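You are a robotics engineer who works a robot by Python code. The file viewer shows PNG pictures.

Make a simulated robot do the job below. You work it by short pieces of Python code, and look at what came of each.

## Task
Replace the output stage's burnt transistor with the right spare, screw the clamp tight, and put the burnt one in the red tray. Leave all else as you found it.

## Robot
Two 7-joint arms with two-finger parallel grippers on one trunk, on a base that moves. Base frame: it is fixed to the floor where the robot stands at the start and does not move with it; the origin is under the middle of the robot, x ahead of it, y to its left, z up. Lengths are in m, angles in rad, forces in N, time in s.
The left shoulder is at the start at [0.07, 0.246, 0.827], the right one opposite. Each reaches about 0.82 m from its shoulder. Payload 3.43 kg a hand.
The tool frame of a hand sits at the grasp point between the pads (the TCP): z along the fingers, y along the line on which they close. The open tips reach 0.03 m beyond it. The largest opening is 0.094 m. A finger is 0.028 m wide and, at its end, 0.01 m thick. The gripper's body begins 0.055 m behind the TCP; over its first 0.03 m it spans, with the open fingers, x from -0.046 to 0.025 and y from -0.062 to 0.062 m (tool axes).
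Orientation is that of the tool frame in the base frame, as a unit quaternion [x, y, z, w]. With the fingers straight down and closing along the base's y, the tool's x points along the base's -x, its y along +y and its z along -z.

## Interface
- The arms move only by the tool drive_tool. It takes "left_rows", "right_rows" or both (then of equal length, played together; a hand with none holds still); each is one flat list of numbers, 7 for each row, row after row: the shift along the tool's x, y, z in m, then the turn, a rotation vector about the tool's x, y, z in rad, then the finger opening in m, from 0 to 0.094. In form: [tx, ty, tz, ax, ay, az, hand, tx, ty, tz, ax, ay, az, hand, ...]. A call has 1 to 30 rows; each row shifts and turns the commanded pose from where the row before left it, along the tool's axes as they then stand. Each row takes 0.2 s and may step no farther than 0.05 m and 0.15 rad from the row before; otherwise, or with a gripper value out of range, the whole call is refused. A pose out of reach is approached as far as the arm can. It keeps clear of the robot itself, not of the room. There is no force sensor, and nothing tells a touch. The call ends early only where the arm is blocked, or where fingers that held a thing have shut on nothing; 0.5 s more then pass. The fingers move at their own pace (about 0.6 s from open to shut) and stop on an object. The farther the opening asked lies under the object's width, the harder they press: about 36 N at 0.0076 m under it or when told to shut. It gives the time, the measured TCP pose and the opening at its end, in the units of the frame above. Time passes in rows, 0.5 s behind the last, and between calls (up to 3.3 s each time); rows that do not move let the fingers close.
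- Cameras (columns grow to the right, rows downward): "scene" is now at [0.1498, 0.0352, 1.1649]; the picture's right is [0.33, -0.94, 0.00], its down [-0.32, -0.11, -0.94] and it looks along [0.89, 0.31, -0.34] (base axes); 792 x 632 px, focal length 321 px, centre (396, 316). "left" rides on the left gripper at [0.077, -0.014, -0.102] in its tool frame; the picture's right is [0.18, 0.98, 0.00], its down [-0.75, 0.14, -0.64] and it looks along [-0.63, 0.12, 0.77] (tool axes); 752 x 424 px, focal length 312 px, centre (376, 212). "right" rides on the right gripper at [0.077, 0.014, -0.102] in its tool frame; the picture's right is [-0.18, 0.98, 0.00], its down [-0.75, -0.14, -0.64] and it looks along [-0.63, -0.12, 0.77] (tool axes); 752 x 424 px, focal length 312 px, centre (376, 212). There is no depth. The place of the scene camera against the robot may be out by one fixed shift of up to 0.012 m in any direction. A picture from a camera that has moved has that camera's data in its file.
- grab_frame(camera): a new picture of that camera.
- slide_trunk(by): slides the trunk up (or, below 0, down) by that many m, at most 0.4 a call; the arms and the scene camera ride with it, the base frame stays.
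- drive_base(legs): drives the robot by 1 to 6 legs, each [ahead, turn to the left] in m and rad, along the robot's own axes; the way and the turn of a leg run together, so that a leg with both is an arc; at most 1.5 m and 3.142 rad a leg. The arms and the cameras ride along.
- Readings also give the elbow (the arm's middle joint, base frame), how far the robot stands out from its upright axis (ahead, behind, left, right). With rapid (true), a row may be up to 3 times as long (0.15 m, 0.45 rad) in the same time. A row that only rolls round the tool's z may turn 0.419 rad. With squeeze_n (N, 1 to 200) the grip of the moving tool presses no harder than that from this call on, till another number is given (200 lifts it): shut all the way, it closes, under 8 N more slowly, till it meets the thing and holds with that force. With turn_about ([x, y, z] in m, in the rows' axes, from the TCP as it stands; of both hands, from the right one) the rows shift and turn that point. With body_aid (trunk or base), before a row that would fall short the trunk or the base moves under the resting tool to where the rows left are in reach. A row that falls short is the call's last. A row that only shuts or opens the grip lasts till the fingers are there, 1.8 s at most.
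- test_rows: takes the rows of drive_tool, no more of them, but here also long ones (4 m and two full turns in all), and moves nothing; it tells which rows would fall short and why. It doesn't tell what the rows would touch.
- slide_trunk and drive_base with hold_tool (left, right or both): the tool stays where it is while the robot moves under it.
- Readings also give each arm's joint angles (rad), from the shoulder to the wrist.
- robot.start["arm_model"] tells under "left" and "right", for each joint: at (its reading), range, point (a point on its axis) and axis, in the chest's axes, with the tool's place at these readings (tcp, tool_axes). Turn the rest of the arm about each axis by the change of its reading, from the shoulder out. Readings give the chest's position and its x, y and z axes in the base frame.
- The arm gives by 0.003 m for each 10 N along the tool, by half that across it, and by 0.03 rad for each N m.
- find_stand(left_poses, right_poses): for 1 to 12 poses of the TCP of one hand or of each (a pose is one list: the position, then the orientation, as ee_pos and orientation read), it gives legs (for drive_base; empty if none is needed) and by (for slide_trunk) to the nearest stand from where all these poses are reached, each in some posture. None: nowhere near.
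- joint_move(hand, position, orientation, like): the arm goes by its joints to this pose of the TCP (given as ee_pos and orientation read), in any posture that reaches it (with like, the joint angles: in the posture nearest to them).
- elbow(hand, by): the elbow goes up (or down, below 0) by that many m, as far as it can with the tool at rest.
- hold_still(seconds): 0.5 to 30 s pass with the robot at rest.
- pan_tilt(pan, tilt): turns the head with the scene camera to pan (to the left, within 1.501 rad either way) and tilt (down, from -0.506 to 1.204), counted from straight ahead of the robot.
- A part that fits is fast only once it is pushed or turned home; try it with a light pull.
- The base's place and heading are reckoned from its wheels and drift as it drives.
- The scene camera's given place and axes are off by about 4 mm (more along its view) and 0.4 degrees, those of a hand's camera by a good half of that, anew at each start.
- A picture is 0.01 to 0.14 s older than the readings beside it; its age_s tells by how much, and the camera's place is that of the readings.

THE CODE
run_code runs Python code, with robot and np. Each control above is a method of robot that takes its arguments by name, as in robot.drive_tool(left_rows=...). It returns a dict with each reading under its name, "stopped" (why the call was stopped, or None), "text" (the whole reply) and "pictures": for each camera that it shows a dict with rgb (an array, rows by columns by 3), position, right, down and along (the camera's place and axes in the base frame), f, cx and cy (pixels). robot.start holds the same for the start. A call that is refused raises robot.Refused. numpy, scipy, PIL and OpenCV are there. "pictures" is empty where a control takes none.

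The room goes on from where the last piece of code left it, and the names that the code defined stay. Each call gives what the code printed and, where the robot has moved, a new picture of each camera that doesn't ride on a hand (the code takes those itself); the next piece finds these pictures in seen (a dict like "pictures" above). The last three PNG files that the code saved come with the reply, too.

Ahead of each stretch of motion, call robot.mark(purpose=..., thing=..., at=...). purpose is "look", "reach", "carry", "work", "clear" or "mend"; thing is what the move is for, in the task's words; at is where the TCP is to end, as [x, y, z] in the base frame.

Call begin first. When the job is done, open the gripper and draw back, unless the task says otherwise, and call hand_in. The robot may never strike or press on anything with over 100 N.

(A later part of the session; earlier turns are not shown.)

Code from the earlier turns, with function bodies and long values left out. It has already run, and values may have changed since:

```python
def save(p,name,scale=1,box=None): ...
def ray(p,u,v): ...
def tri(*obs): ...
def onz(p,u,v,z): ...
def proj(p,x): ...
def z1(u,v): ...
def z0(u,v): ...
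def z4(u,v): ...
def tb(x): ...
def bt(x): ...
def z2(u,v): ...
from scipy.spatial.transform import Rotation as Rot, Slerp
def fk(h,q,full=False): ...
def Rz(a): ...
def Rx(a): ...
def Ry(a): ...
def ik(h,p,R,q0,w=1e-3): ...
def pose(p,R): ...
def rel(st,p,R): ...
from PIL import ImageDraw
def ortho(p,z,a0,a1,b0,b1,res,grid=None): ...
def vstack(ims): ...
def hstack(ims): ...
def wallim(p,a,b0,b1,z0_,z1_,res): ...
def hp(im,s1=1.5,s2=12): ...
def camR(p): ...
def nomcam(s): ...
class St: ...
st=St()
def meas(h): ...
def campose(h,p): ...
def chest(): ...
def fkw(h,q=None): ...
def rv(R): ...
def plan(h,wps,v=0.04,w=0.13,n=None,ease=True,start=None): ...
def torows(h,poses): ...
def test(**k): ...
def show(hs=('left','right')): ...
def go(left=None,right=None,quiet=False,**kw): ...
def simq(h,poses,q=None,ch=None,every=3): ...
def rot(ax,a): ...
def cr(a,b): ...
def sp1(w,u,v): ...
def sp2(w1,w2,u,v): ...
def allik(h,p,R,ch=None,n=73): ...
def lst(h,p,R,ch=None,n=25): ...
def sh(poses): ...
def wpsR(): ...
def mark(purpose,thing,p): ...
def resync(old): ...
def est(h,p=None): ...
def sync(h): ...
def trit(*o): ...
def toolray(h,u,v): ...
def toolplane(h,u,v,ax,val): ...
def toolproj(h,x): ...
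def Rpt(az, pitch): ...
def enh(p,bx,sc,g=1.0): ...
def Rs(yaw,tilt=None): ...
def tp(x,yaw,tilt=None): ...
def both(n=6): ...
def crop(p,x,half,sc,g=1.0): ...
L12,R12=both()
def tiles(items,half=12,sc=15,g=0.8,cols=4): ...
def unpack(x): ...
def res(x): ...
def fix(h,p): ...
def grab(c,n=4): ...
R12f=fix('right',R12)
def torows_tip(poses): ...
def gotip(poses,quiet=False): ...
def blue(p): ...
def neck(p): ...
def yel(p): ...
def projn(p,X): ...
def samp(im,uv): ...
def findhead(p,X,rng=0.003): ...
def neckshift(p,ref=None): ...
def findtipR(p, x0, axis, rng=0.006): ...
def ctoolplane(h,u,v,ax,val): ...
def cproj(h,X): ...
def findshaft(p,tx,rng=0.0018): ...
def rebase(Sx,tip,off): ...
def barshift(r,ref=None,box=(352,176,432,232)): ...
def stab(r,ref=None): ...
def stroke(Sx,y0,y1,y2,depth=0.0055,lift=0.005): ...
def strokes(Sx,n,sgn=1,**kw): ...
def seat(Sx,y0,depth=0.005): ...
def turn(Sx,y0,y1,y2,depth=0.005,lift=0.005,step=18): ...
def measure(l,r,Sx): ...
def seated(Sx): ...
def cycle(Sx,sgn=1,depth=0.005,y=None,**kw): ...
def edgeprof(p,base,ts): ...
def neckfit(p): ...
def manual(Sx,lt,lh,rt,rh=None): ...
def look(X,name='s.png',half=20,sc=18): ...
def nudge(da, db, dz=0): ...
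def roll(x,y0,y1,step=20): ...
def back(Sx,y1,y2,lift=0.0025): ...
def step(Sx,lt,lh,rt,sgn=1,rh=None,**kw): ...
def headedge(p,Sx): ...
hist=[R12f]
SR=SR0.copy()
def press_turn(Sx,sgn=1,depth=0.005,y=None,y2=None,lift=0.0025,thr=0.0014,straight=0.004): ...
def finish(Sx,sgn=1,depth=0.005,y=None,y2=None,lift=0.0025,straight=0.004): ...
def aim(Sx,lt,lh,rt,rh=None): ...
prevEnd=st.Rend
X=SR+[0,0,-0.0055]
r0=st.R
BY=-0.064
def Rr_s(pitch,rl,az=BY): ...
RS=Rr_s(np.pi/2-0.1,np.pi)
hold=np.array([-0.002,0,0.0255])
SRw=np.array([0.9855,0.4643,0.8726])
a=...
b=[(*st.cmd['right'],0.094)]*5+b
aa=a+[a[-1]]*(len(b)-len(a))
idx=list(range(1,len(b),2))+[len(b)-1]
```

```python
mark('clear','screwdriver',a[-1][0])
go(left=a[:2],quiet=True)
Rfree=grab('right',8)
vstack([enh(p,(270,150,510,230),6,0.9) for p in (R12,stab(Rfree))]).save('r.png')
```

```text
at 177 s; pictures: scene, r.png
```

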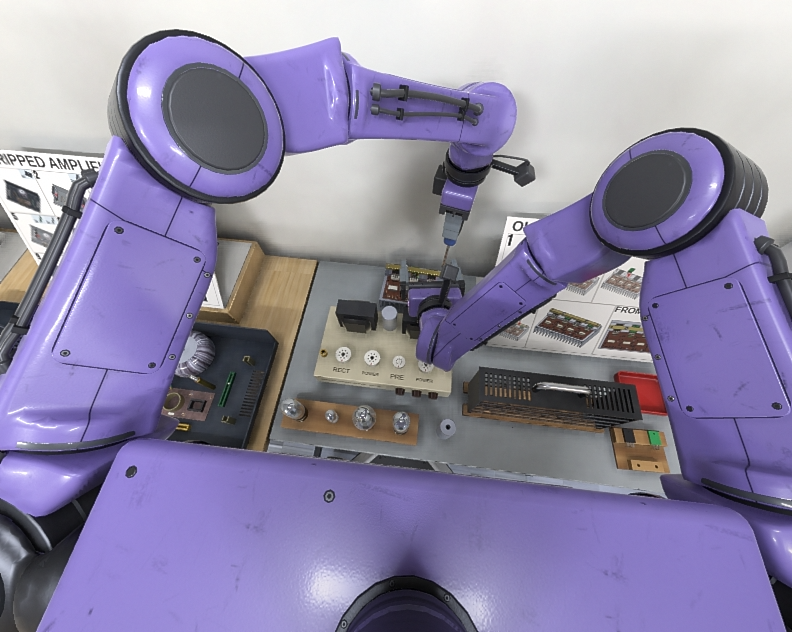

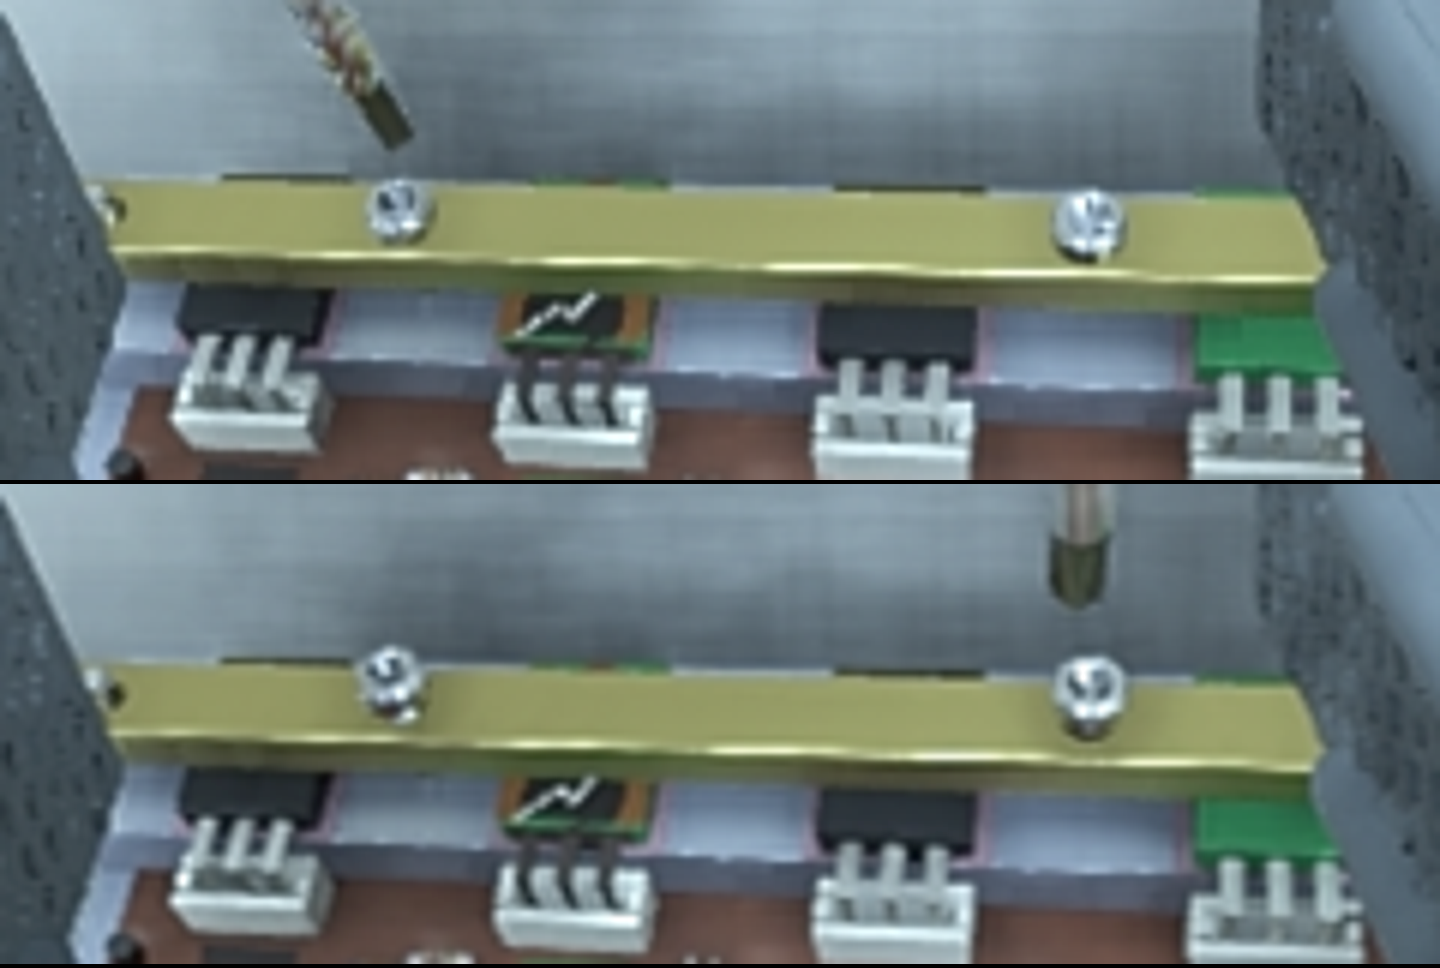

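```python
mark('reach','right clamp screw',SRw-RS@hold)
go(left=a[2:],right=b[2:])
L20,R20=both(8)
save(R20,'r.png',2);save(L20,'l.png',2)
vstack([ortho(p,0.865,0.965,1.015,0.40,0.62,0.00015,0.01) for p in (R20,L20)]).save('s2.png');print(R20['tool'][0])
```

```text
t 183.5
left p [0.968  0.7022 1.0044] err mm [4.4221 1.3037 1.7   ] rot [0.0019 0.0021 0.005 ] w 0.0298 q [1.969, 0.55, 0.855, 1.522, -0.796, -1.326, 0.941] elb [0.7224 0.8894 1.328 ]
right p [0.9822 0.4625 0.9242] err mm [ 1.2292 -2.0457  1.4271] rot [-0.0009  0.0043  0.0024] w 0.0237 q [1.731, 0.171, 0.916, 1.288, -0.983, -1.157, 1.407] elb [0.7764 0.238  1.2773]
[0.9811 0.4644 0.924 ]
at 184 s; pictures: scene, r.png, l.png, s2.png
```

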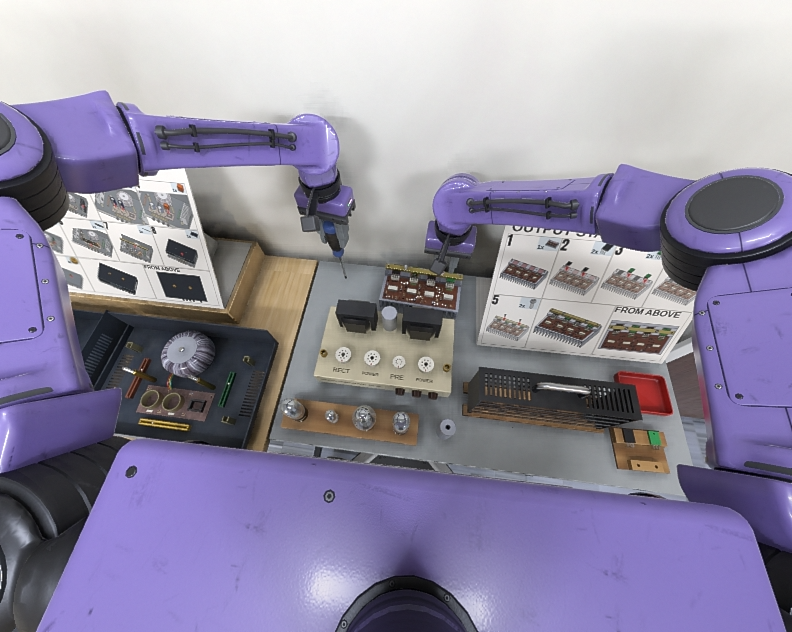

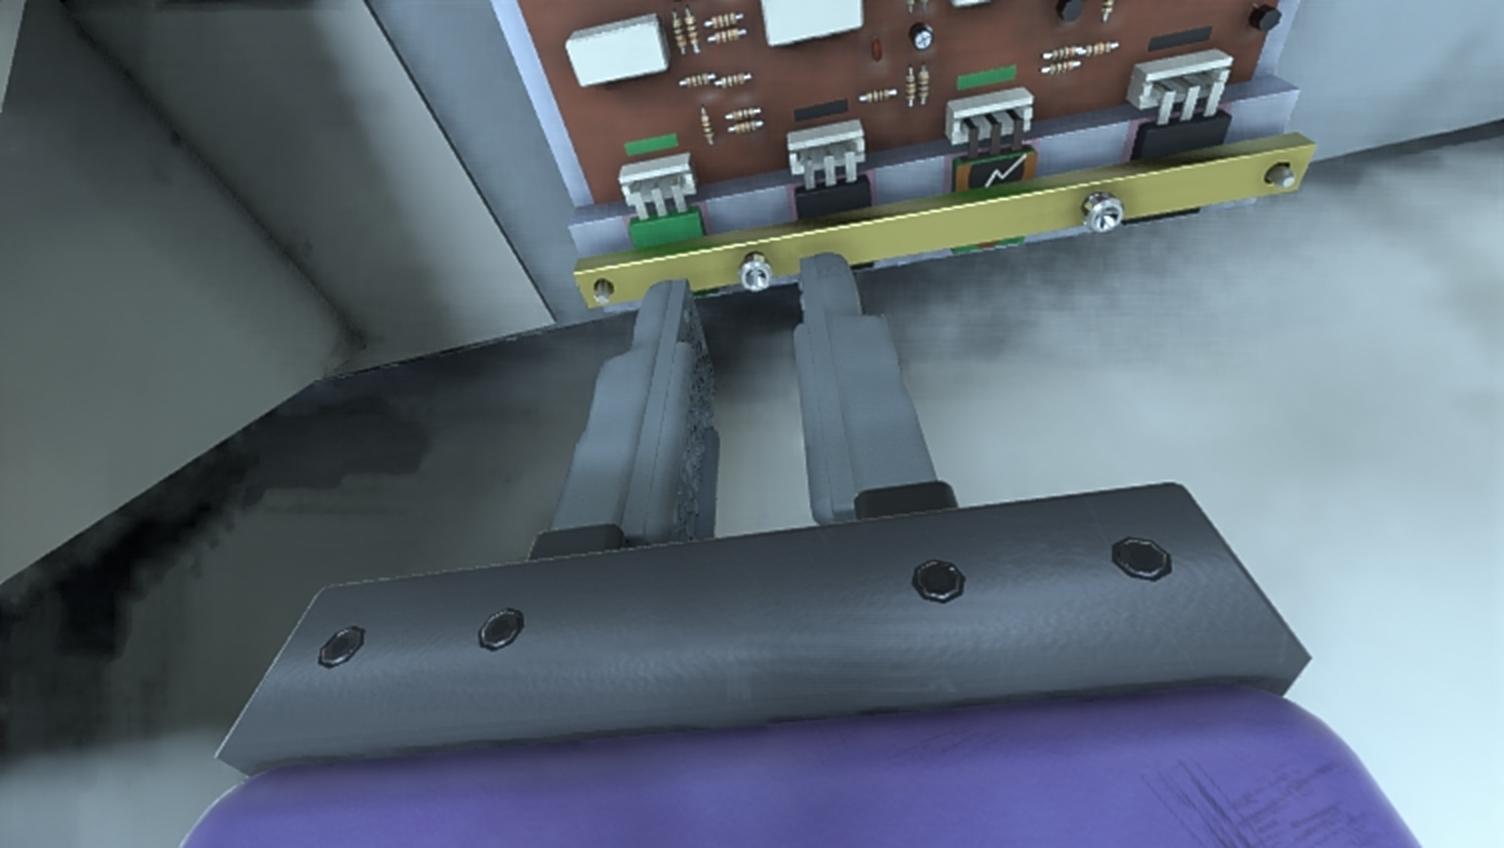

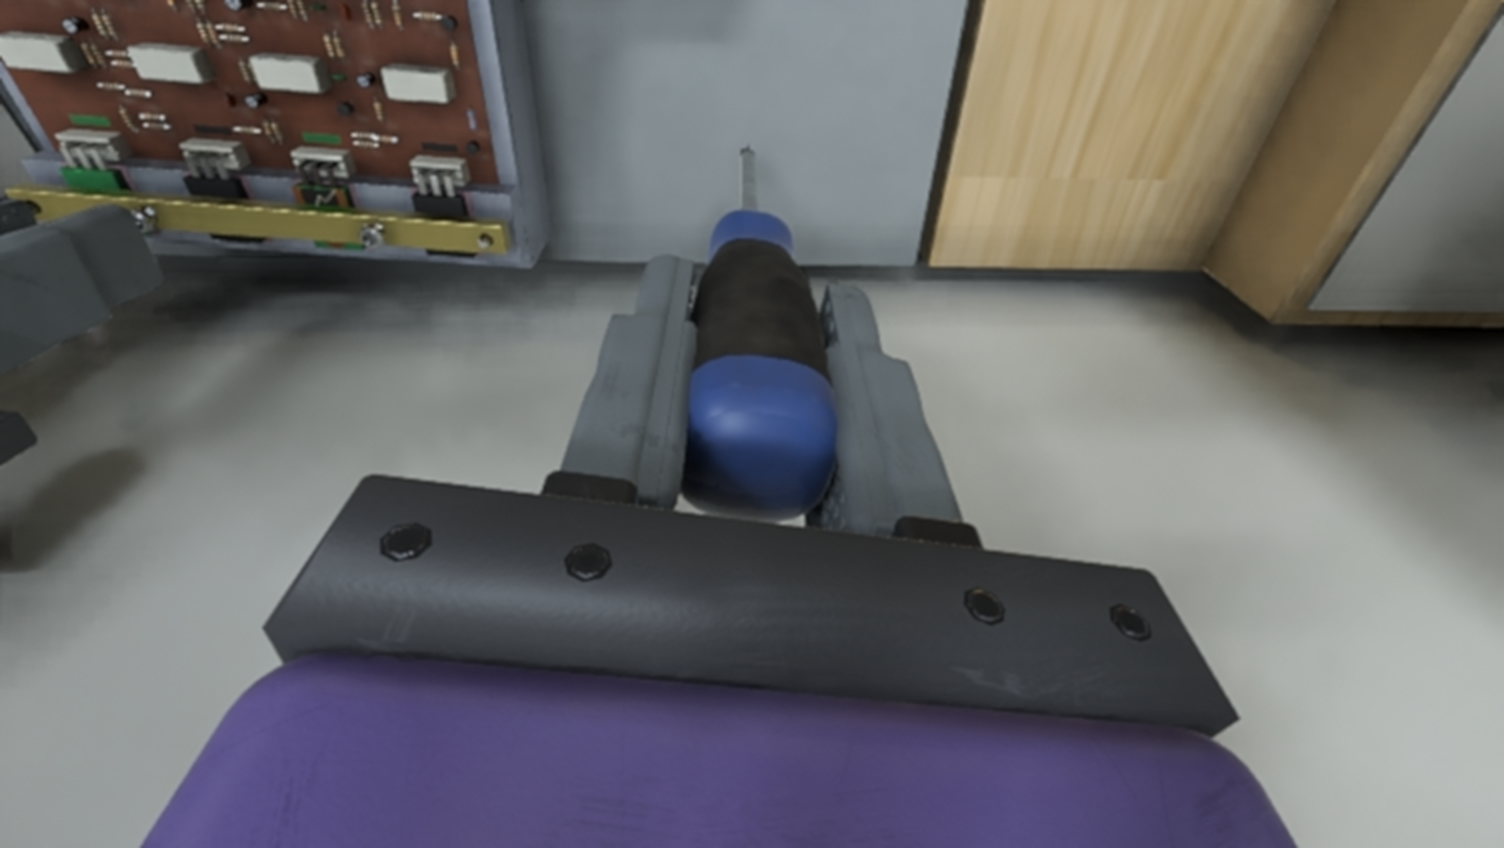

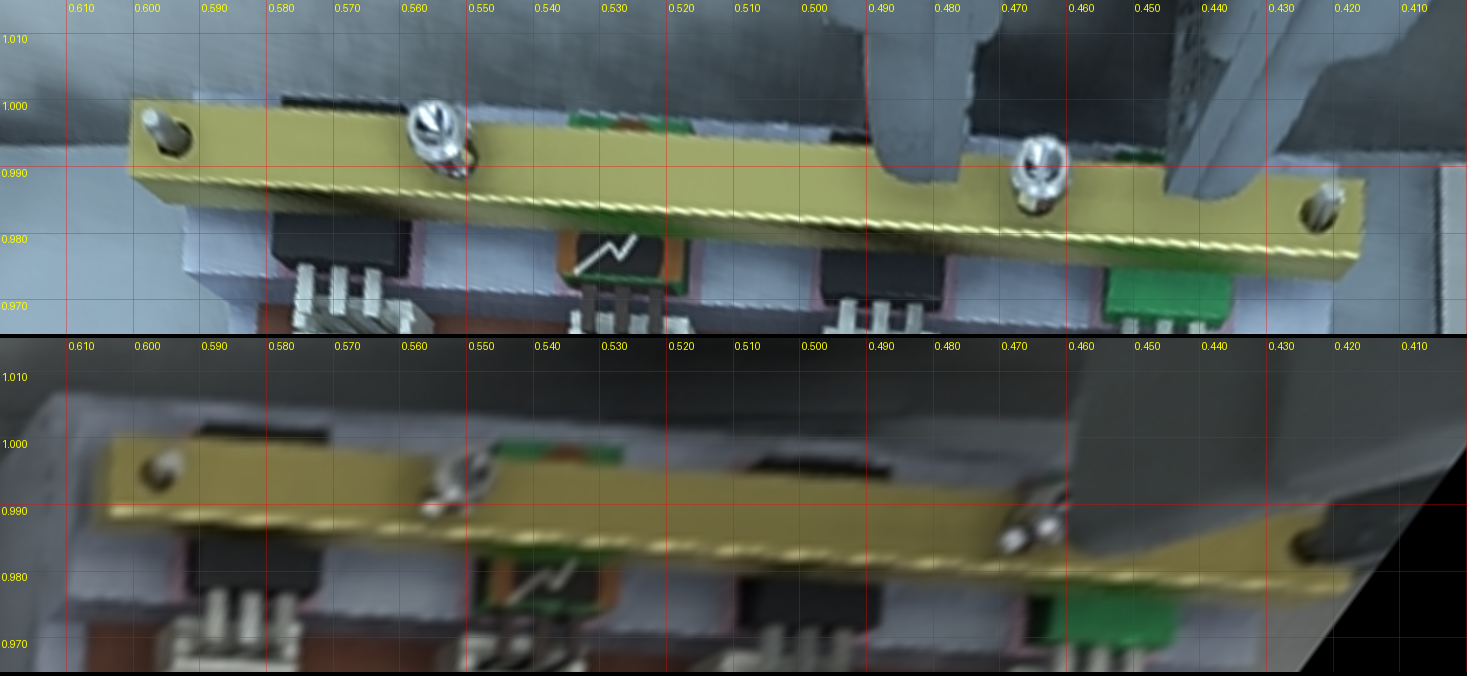

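```python
def totool(p,X): t,R=p['tool'];return R.T@(np.array(X)-t)
hd20=tb(onz(R20,378.3,138.3,0.8726));print(hd20,totool(R20,hd20))
st.cmd['right']=(R20['tool'][0],Rot.from_matrix([R20['tool'][1],R20['ee'][1]]).mean().as_matrix())
HR=np.array([0.9857,0.4652,0.8653]);HL=np.array([0.9912,0.5512,0.8653]);PINL=np.array([0.994,0.5942,0.8653]);PINR=np.array([0.983,0.4222,0.8653])
HT=np.array([0,0,0.0073]);hold=np.array([-0.002,0,0.0245])
pg=HR+HT-RS@hold
go(right=plan('right',[(pg,RS,0.02)],v=0.008))
L21,R21=both(6)
def pair(X,half=36,sc=10,g=0.7,l=None,r=None):
    out=[]
    for p in (r or st.R,l or st.L):
        c=proj(p,bt(X));u,v=int(round(c[0]))-half,int(round(c[1]))-half;im=enh(p,(u,v,u+2*half,v+2*half),sc,g);ImageDraw.Draw(im).text((3,3),'%d,%d x%d'%(u,v,sc),fill=(255,0,0));out.append(im)
    return hstack(out)
pair(HR+HT).save('s.png');print(R21['tool'][0],pg,cproj('right',hold))
```

```text
[0.9855 0.465  0.8726] [0.0006 0.0008 0.0516]
t 184.9
right p [0.9818 0.4651 0.8971] err mm [ 0.5622 -0.3345  0.3221] rot [-0.0002 -0.0016  0.0024] w 0.0209 q [1.682, 0.141, 0.887, 1.248, -1.016, -1.101, 1.396] elb [0.7789 0.2442 1.2593]
[0.981  0.4654 0.8969] [0.9813 0.4655 0.8968] [377.8461 170.8743]
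at 185 s; pictures: scene, s.png
```

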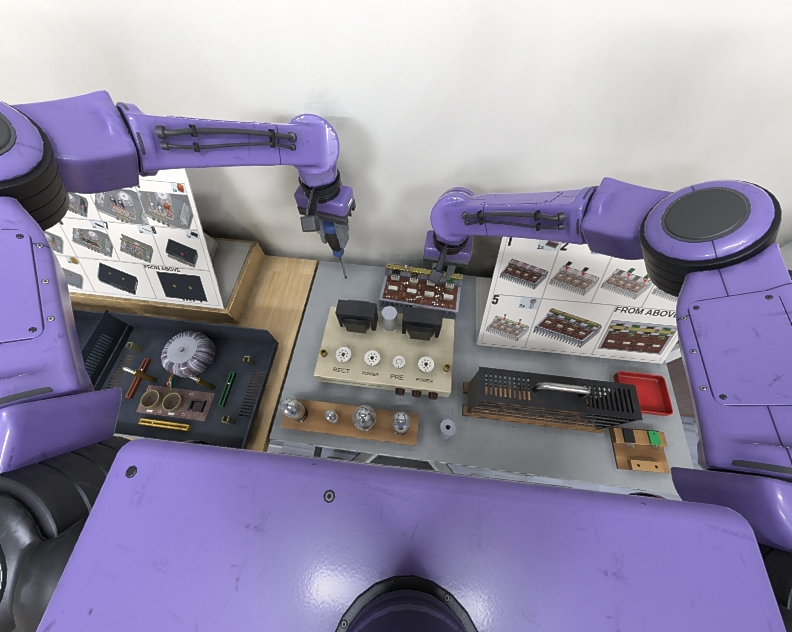

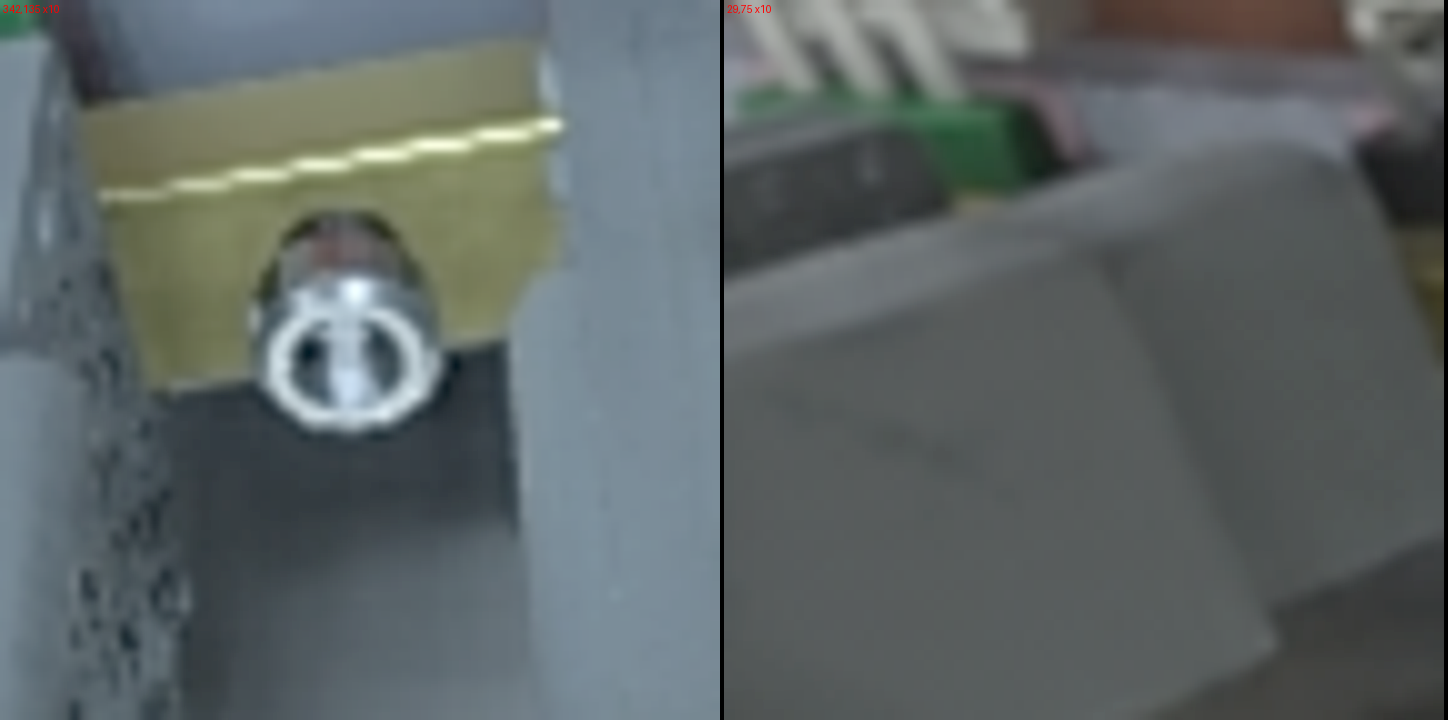

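```python
go(right=[(pg,RS,0.0)],squeeze_n=15)
L22,R22=both(6);i1=pair(HR+HT,half=30,sc=9)
grabR=(R22,st.cmd['right'])
mark('carry','right clamp screw',pg+[0,0,0.026])
go(right=plan('right',[(pg+[0,0,0.026],RS,0.0)],v=0.005))
L23,R23=both(6);vstack([i1,pair(HR+[0,0,0.02],half=30,sc=9)]).save('s.png');save(R23,'r.png',1.5)
```

```text
t 185.8
right p [0.9824 0.465  0.8966] err mm [ 1.1275 -0.4775 -0.1779] rot [-0.0021 -0.0019  0.0004] w 0.0082 q [1.681, 0.138, 0.885, 1.243, -1.012, -1.101, 1.396] elb [0.7778 0.2446 1.2583]
t 187.8
right p [0.982  0.4658 0.9228] err mm [0.7721 0.3554 0.0221] rot [-0.0019 -0.0038  0.0004] w 0.0082 q [1.733, 0.164, 0.909, 1.288, -0.986, -1.147, 1.414] elb [0.7759 0.2389 1.2748]
at 188 s; pictures: scene, s.png, r.png
```

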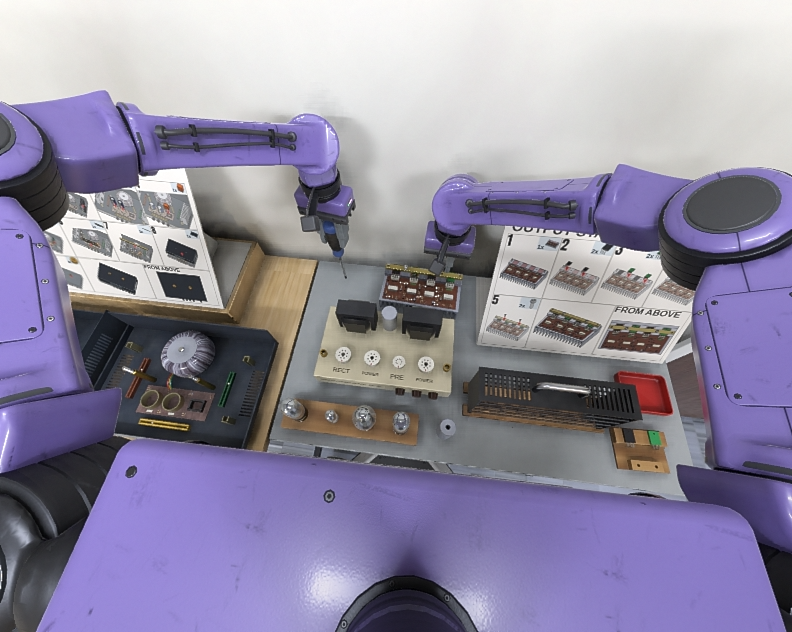

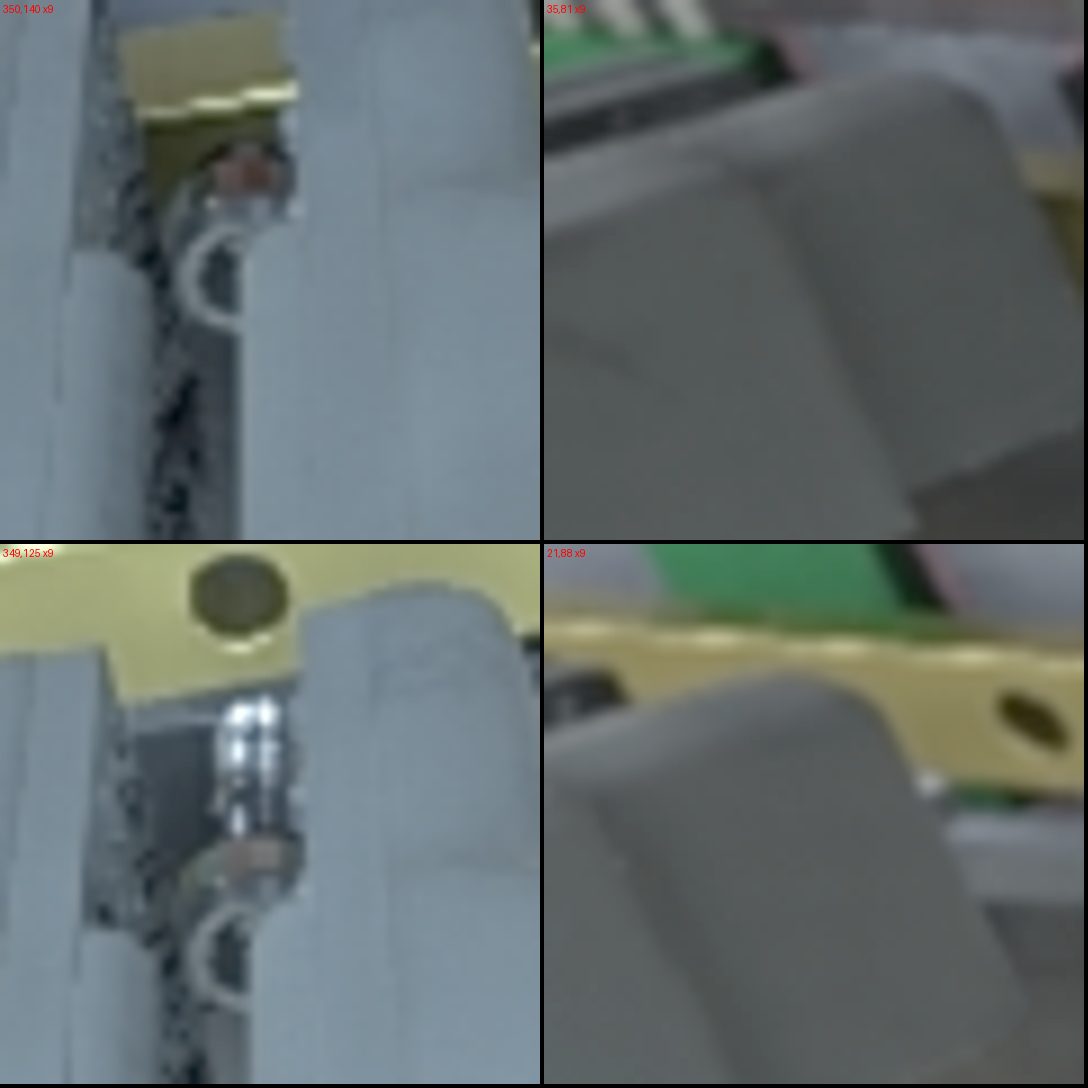

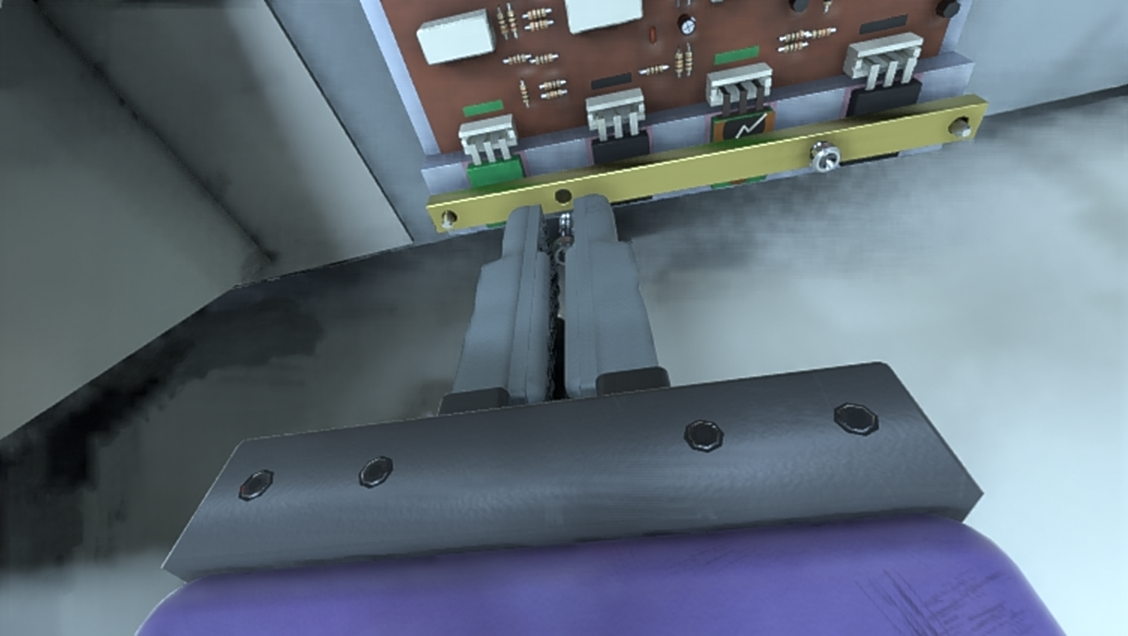

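```python
dn=RS.T@[0,0,-1.]
for Ls in (0.020,0.022,0.024): print(Ls,cproj('right',hold+dn*Ls),cproj('right',hold+dn*Ls+[0.0018,0,0]),proj(L23,bt(R23['tool'][0]+R23['tool'][1]@(hold+dn*Ls)+[0,0.002,0])))
S20=grab('scene');vstack([ortho(p,0.818,0.57,0.80,-0.09,0.13,0.0004,0.02) for p in (S20,)]).save('s2.png')
H2=np.array([0.619,0.012,0.819]);H1=np.array([0.618,0.047,0.819])
def tostand(Hx,yaw,zc=0.012,Ls=0.022,w=0.0,start=None):
    R=Rz(yaw-BY)@RS;pe=Hx+[0,0,zc+Ls]-R@hold
    Rm=Rz(0.5*(yaw-BY))@RS
    return plan('right',[([0.91,0.43,1.02],RS,w),([0.83,0.27,1.045],Rm,w),([0.73,0.075,1.02],R,w),([pe[0]+0.025,pe[1],0.935],R,w),(pe,R,w)],v=0.035,start=start)
for yaw in (0,0.8,-0.6):
    b=tostand(H2,yaw);print(yaw,len(b));test(right=b);simq('right',b,every=4)
```

```text
0.02 [376.9723 146.1881] [376.3065 142.9921] [ 60.4974 113.0806]
0.022 [376.8934 143.9597] [376.233  140.7761] [ 62.5436 112.0287]
0.024 [376.8159 141.7703] [376.1607 138.5992] [ 64.5634 110.9905]
0 22
every row is in reach
0 [0.9706 0.464  0.9407] [ 1.79  0.2   0.91  1.38 -0.98 -1.16  1.46] 0.0 [0.78 0.23 1.29]
4 [0.8953 0.4128 1.0271] [ 2.11  0.47  0.88  1.88 -0.96 -1.21  1.6 ] 0.0 [0.73 0.15 1.37]
8 [0.835  0.2802 1.0449] [ 2.37  1.    0.67  2.24 -1.07 -1.34  1.48] 0.0 [0.63 0.03 1.35]
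12 [0.775  0.1478 1.0358] [ 2.44  1.85  0.69  2.38 -1.14 -2.    1.3 ] 0.0 [ 0.47 -0.02  1.18]
16 [0.7006 0.0469 1.0018] [ 2.3   2.4   0.94  2.37 -1.21 -2.22  0.88] 0.0 [0.36 0.04 1.1 ]
20 [0.6205 0.012  0.8946] [ 1.9   2.57  0.9   2.28 -1.63 -1.55  0.33] 0.0 [0.28 0.08 1.15]
21 [0.6146 0.012  0.8772] [ 1.88  2.56  0.85  2.26 -1.69 -1.48  0.29] 0.0 [0.28 0.08 1.16]
0.8 22
every row is in reach
0 [0.9706 0.464  0.9407] [ 1.79  0.2   0.91  1.38 -0.98 -1.16  1.46] 0.0 [0.78 0.23 1.29]
4 [0.8952 0.4128 1.0271] [ 2.1   0.48  0.89  1.88 -0.97 -1.22  1.54] 0.0 [0.73 0.15 1.37]
8 [0.8349 0.28   1.0449] [ 2.29  1.07  0.76  2.24 -1.08 -1.39  1.1 ] 0.0 [0.63 0.02 1.33]
12 [0.7747 0.148  1.0358] [ 2.34  1.84  0.8   2.35 -1.09 -1.93  0.6 ] 0.0 [ 0.47 -0.03  1.19]
16 [0.7008 0.0455 1.0017] [ 2.25  2.34  0.98  2.32 -1.13 -2.18  0.06] 0.0 [0.36 0.03 1.12]
20 [0.6219 0.0088 0.8946] [ 1.97  2.57  0.9   2.22 -1.52 -1.67 -0.48] 0.0 [0.29 0.08 1.14]
21 [0.6159 0.0088 0.8772] [ 1.96  2.56  0.86  2.2  -1.57 -1.6  -0.53] 0.0 [0.29 0.08 1.14]
-0.6 22
every row is in reach
0 [0.9707 0.4641 0.9406] [ 1.79  0.2   0.91  1.38 -0.98 -1.16  1.46] 0.0 [0.78 0.23 1.29]
4 [0.8954 0.4131 1.027 ] [ 2.12  0.46  0.87  1.87 -0.95 -1.21  1.65] 0.0 [0.73 0.16 1.37]
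8 [0.8353 0.2808 1.0449] [ 2.42  0.92  0.61  2.23 -1.05 -1.3   1.75] 0.0 [0.64 0.04 1.37]
12 [0.7754 0.1483 1.036 ] [ 2.55  1.84  0.59  2.38 -1.14 -2.06  1.84] 0.0 [ 0.48 -0.02  1.18]
16 [0.7014 0.0483 1.0022] [ 2.35  2.4   0.89  2.4  -1.24 -2.31  1.56] 0.0 [0.36 0.04 1.09]
20 [0.6212 0.0145 0.8945] [ 1.91  2.57  0.87  2.32 -1.71 -1.58  0.99] 0.0 [0.28 0.08 1.15]
21 [0.6153 0.0145 0.8772] [ 1.89  2.56  0.83  2.29 -1.77 -1.51  0.96] 0.0 [0.28 0.08 1.15]
at 188 s; pictures: scene, s2.png
```

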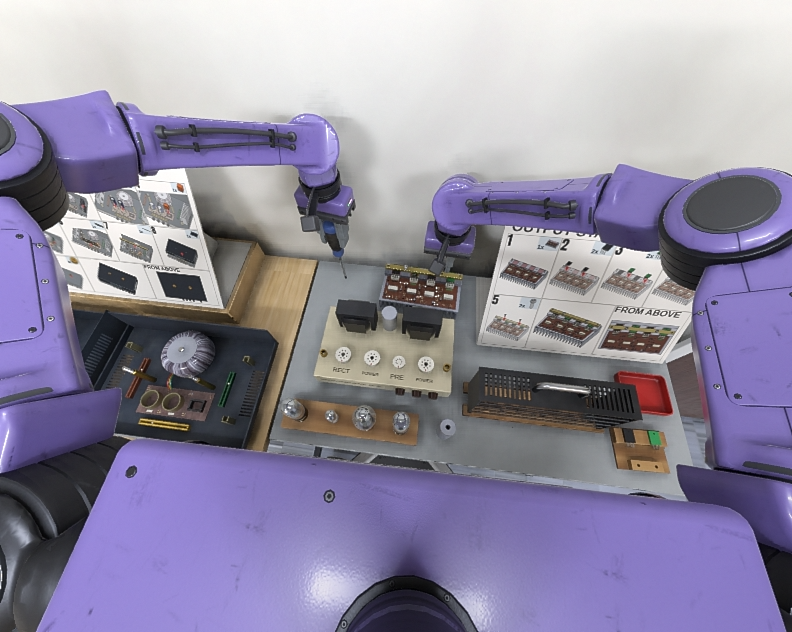

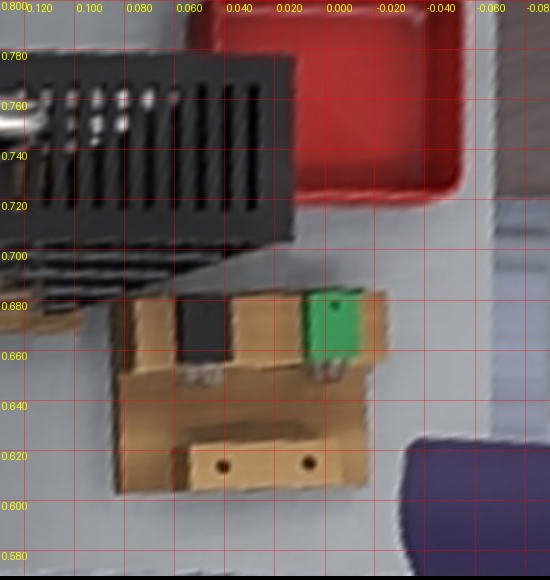

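```python
LS=0.021
H2=np.array([0.617,0.015,0.819]);H1=np.array([0.6155,0.0495,0.819])
b=tostand(H2,0.03,zc=0.022,Ls=LS);RT=b[-1][1]
mark('carry','right clamp screw',b[-1][0]-[0,0,0.034])
go(right=b)
R24=grab('right',8);save(R24,'r.png',2);print(R24['tool'][0])
ortho(R24,0.819,0.59,0.70,-0.04,0.11,0.00012,0.01).save('s2.png')
```

```text
t 192.8
right p [0.6089 0.0143 0.8836] err mm [-3.6941 -0.5372 -2.5779] rot [ 0.0035 -0.0024 -0.0002] w 0.0082 q [1.806, 2.539, 0.885, 2.278, -1.665, -1.421, 0.265] elb [0.2739 0.0745 1.1737]
[0.6104 0.0157 0.8825]
at 193 s; pictures: scene, r.png, s2.png
```

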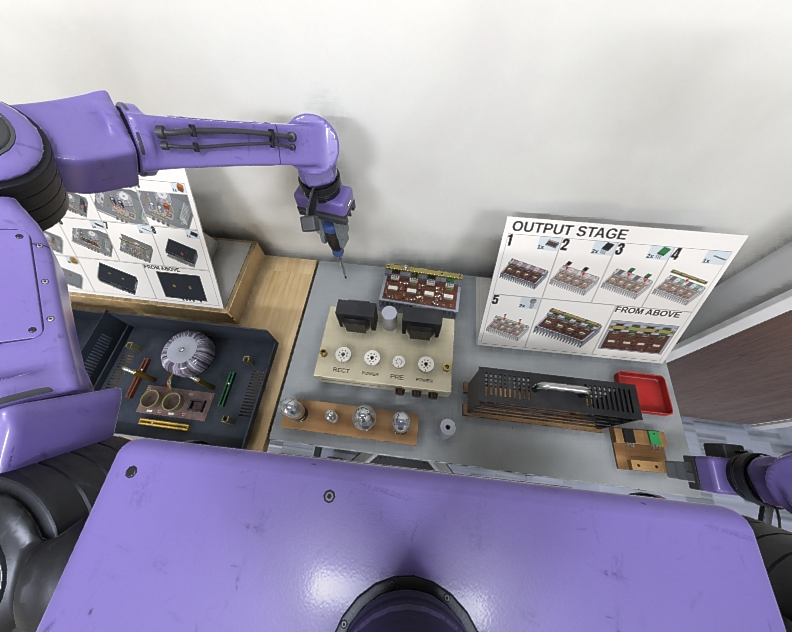

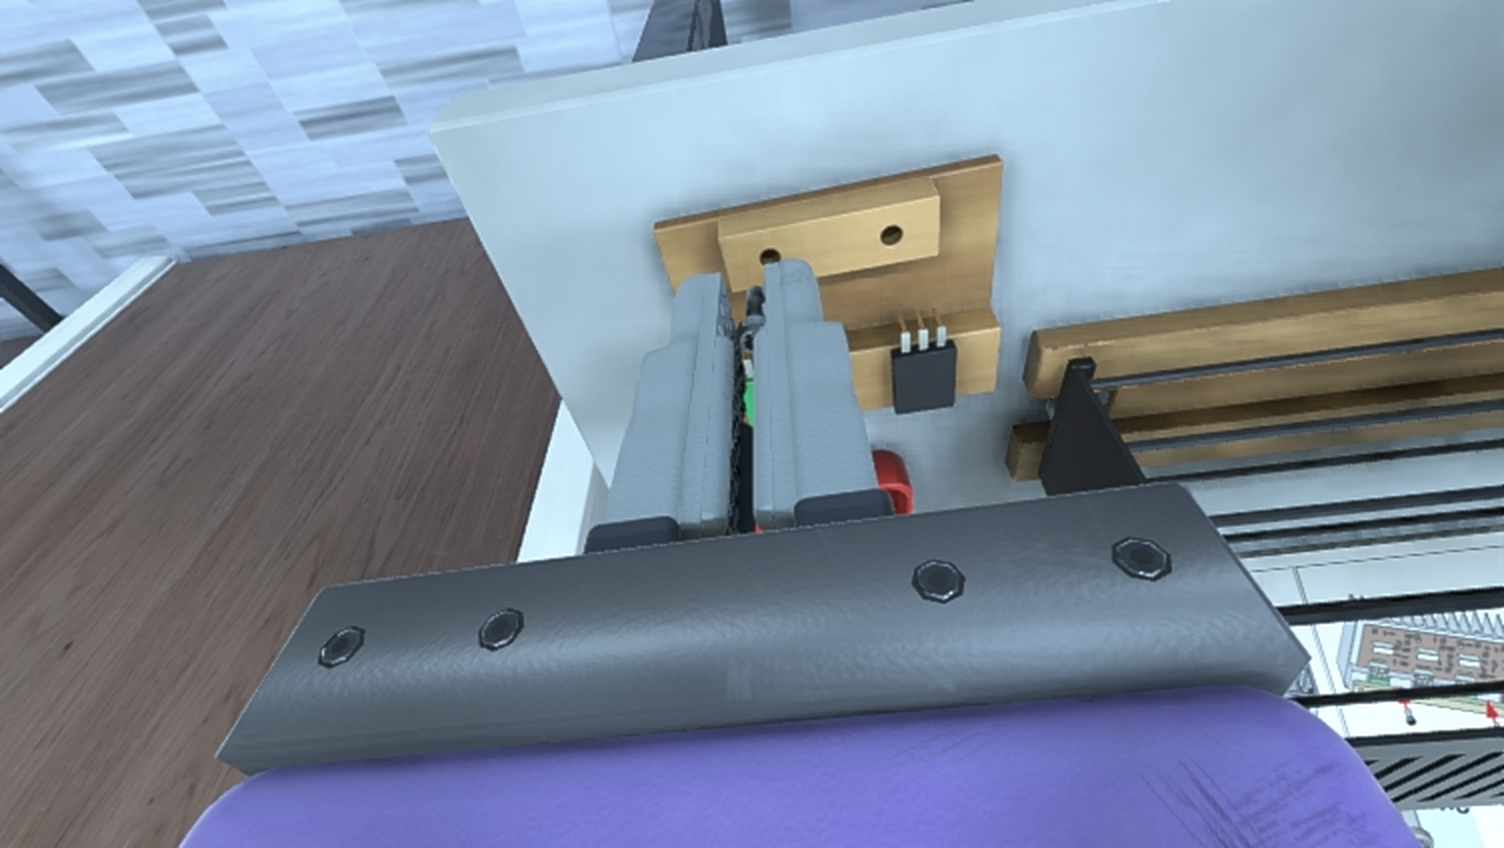

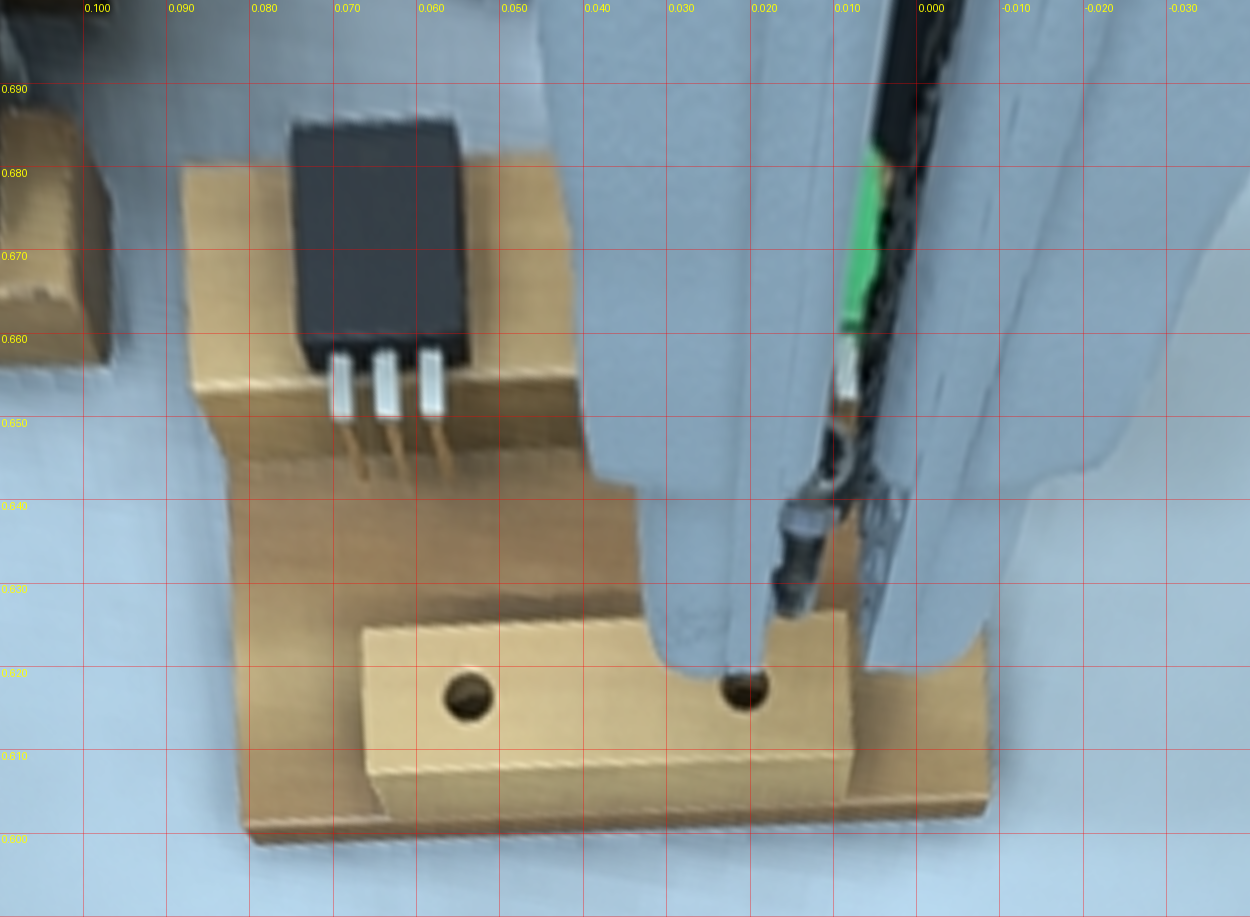

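```python
stip=hold+dn*LS
H2=tb(onz(R24,385,128.6,0.815));H1=tb(onz(R24,445.7,117.6,0.815));print(H1,H2)
def recmd(p,h='right'): st.cmd[h]=(p['tool'][0]+p['tool'][1]@[0,0,0.04]-st.cmd[h][1]@[0,0,0.04],st.cmd[h][1])
recmd(R24)
go(right=plan('right',[(H2+[0,0,0.003]-RT@stip,RT,0)],v=0.007))
R25=grab('right',8);print(R25['tool'][0],R25['tool'][0]+R25['tool'][1]@stip)
def zr(p,bx=(345,105,465,185),sc=12,g=0.7,pts=()):
    im=enh(p,bx,sc,g);d=ImageDraw.Draw(im);d.text((3,3),'%d,%d x%d'%(bx[0],bx[1],sc),fill=(255,0,0))
    for u,v in pts: x,y=(u-bx[0])*sc,(v-bx[1])*sc;d.ellipse([x-3,y-3,x+3,y+3],fill=(255,0,0))
    return im
zr(R25,pts=[proj(R25,bt(H1)),proj(R25,bt(H2)),cproj('right',stip)]).save('s.png')
```

```text
[0.6186 0.0545 0.815 ] [0.6197 0.0205 0.815 ]
t 194.1
right p [0.6168 0.0189 0.8642] err mm [ 1.5389 -1.4507  1.0221] rot [ 0.0036 -0.0024 -0.0022] w 0.0082 q [1.726, 2.419, 0.841, 2.241, -1.723, -1.262, 0.304] elb [0.2924 0.0487 1.1975]
[0.6165 0.0193 0.8639] [0.6209 0.0196 0.8188]
at 194 s; pictures: scene, s.png
```

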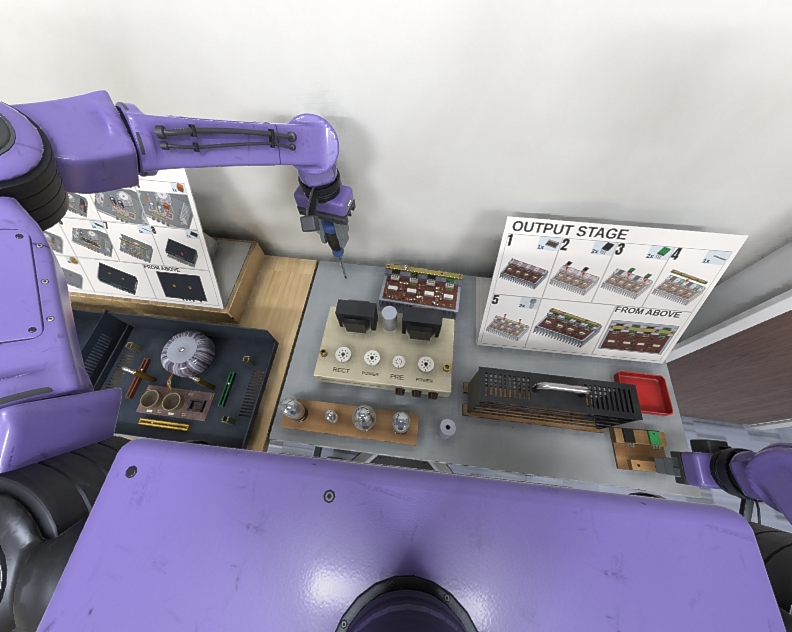

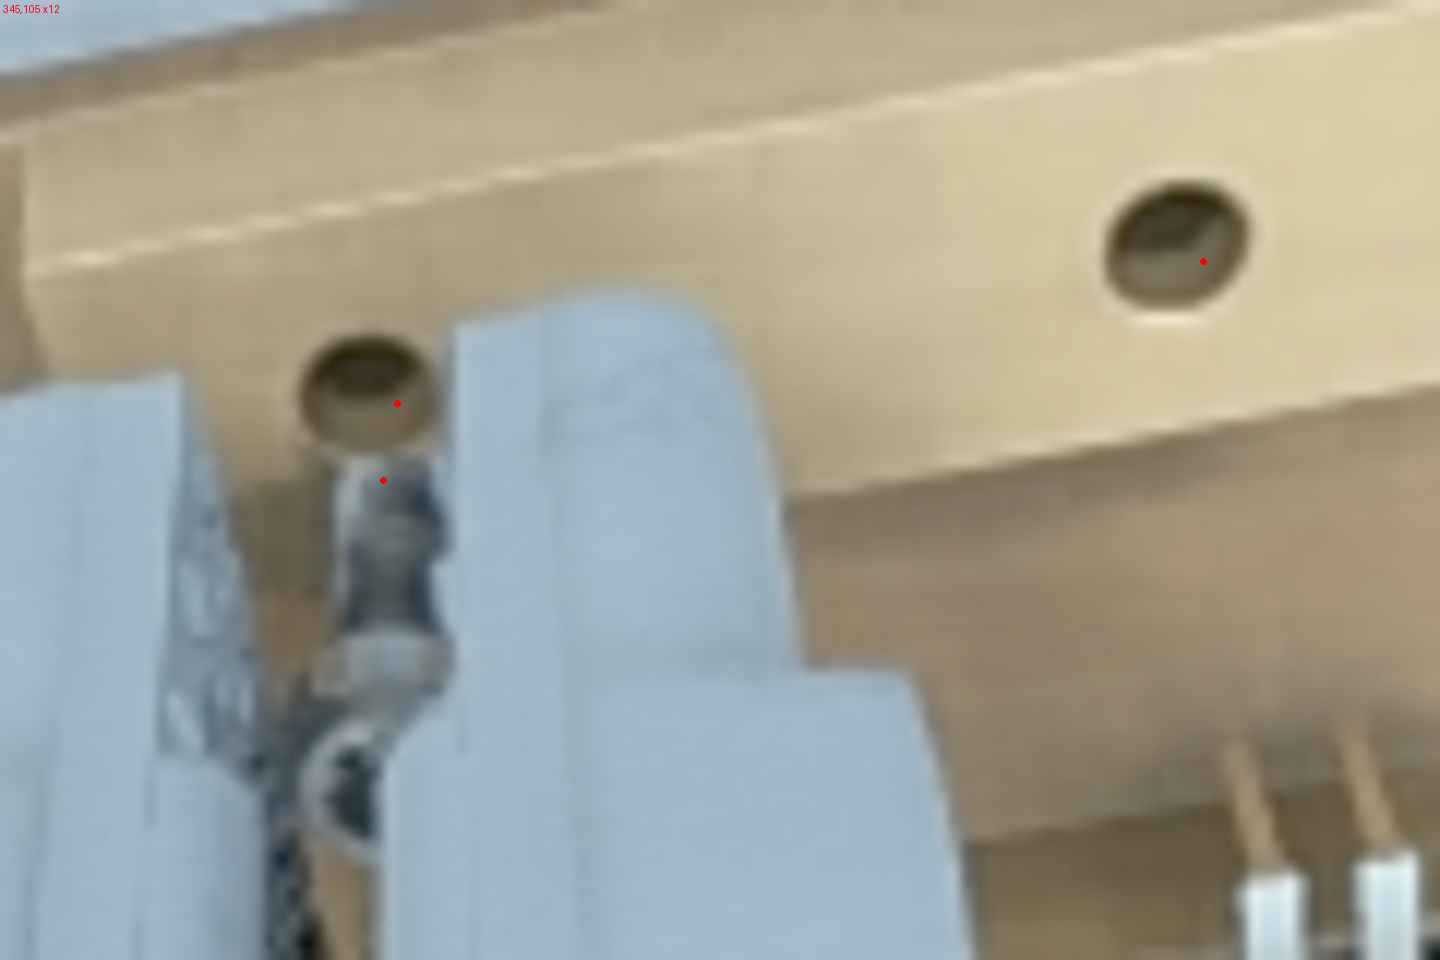

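```python
for z in (0.812,0.815,0.818):
    print(z,[np.linalg.norm(onz(p,*u1,z)-onz(p,*u2,z)) for p,u1,u2 in ((R24,(385,128.6),(445.7,117.6)),(R25,(375.7,137.8),(443.1,125.5)))],tb(onz(R25,375.7,137.8,z)),tb(onz(R24,385,128.6,z)))
H2=tb(onz(R25,375.7,137.8,0.815));H1=tb(onz(R25,443.1,125.5,0.815))
stip=ctoolplane('right',377.3,145.7,2,stip[2]);print(stip,H2,H1)
recmd(R25)
go(right=[(H2+[0,0,z]-RT@stip,RT,0) for z in (0.0025,0.001,-0.001,-0.003)])
R26=grab('right',8);print(R26['tool'][0]+R26['tool'][1]@stip)
zr(R26,pts=[proj(R26,bt(H1)),proj(R26,bt(H2))]).save('s.png')
```

```text
0.812 [np.float64(0.034646187406903776), np.float64(0.03481805986102103)] [0.6209 0.0191 0.812 ] [0.6215 0.0204 0.812 ]
0.815 [np.float64(0.03399606828184717), np.float64(0.03407920353089845)] [0.619  0.0193 0.815 ] [0.6197 0.0205 0.815 ]
0.818 [np.float64(0.03334594915679059), np.float64(0.033340347200775874)] [0.6171 0.0196 0.818 ] [0.6179 0.0206 0.818 ]
[-0.0003  0.0001  0.0454] [0.619  0.0193 0.815 ] [0.6177 0.0534 0.815 ]
t 195.3
right p [0.6139 0.0209 0.8618] err mm [-0.2792  1.7909  4.6601] rot [ 0.0043 -0.0063 -0.0021] w 0.0083 q [1.599, 2.339, 0.873, 2.236, -1.738, -1.126, 0.321] elb [0.3063 0.0311 1.2222]
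[0.62   0.0214 0.8155]
at 195 s; pictures: scene, s.png
```

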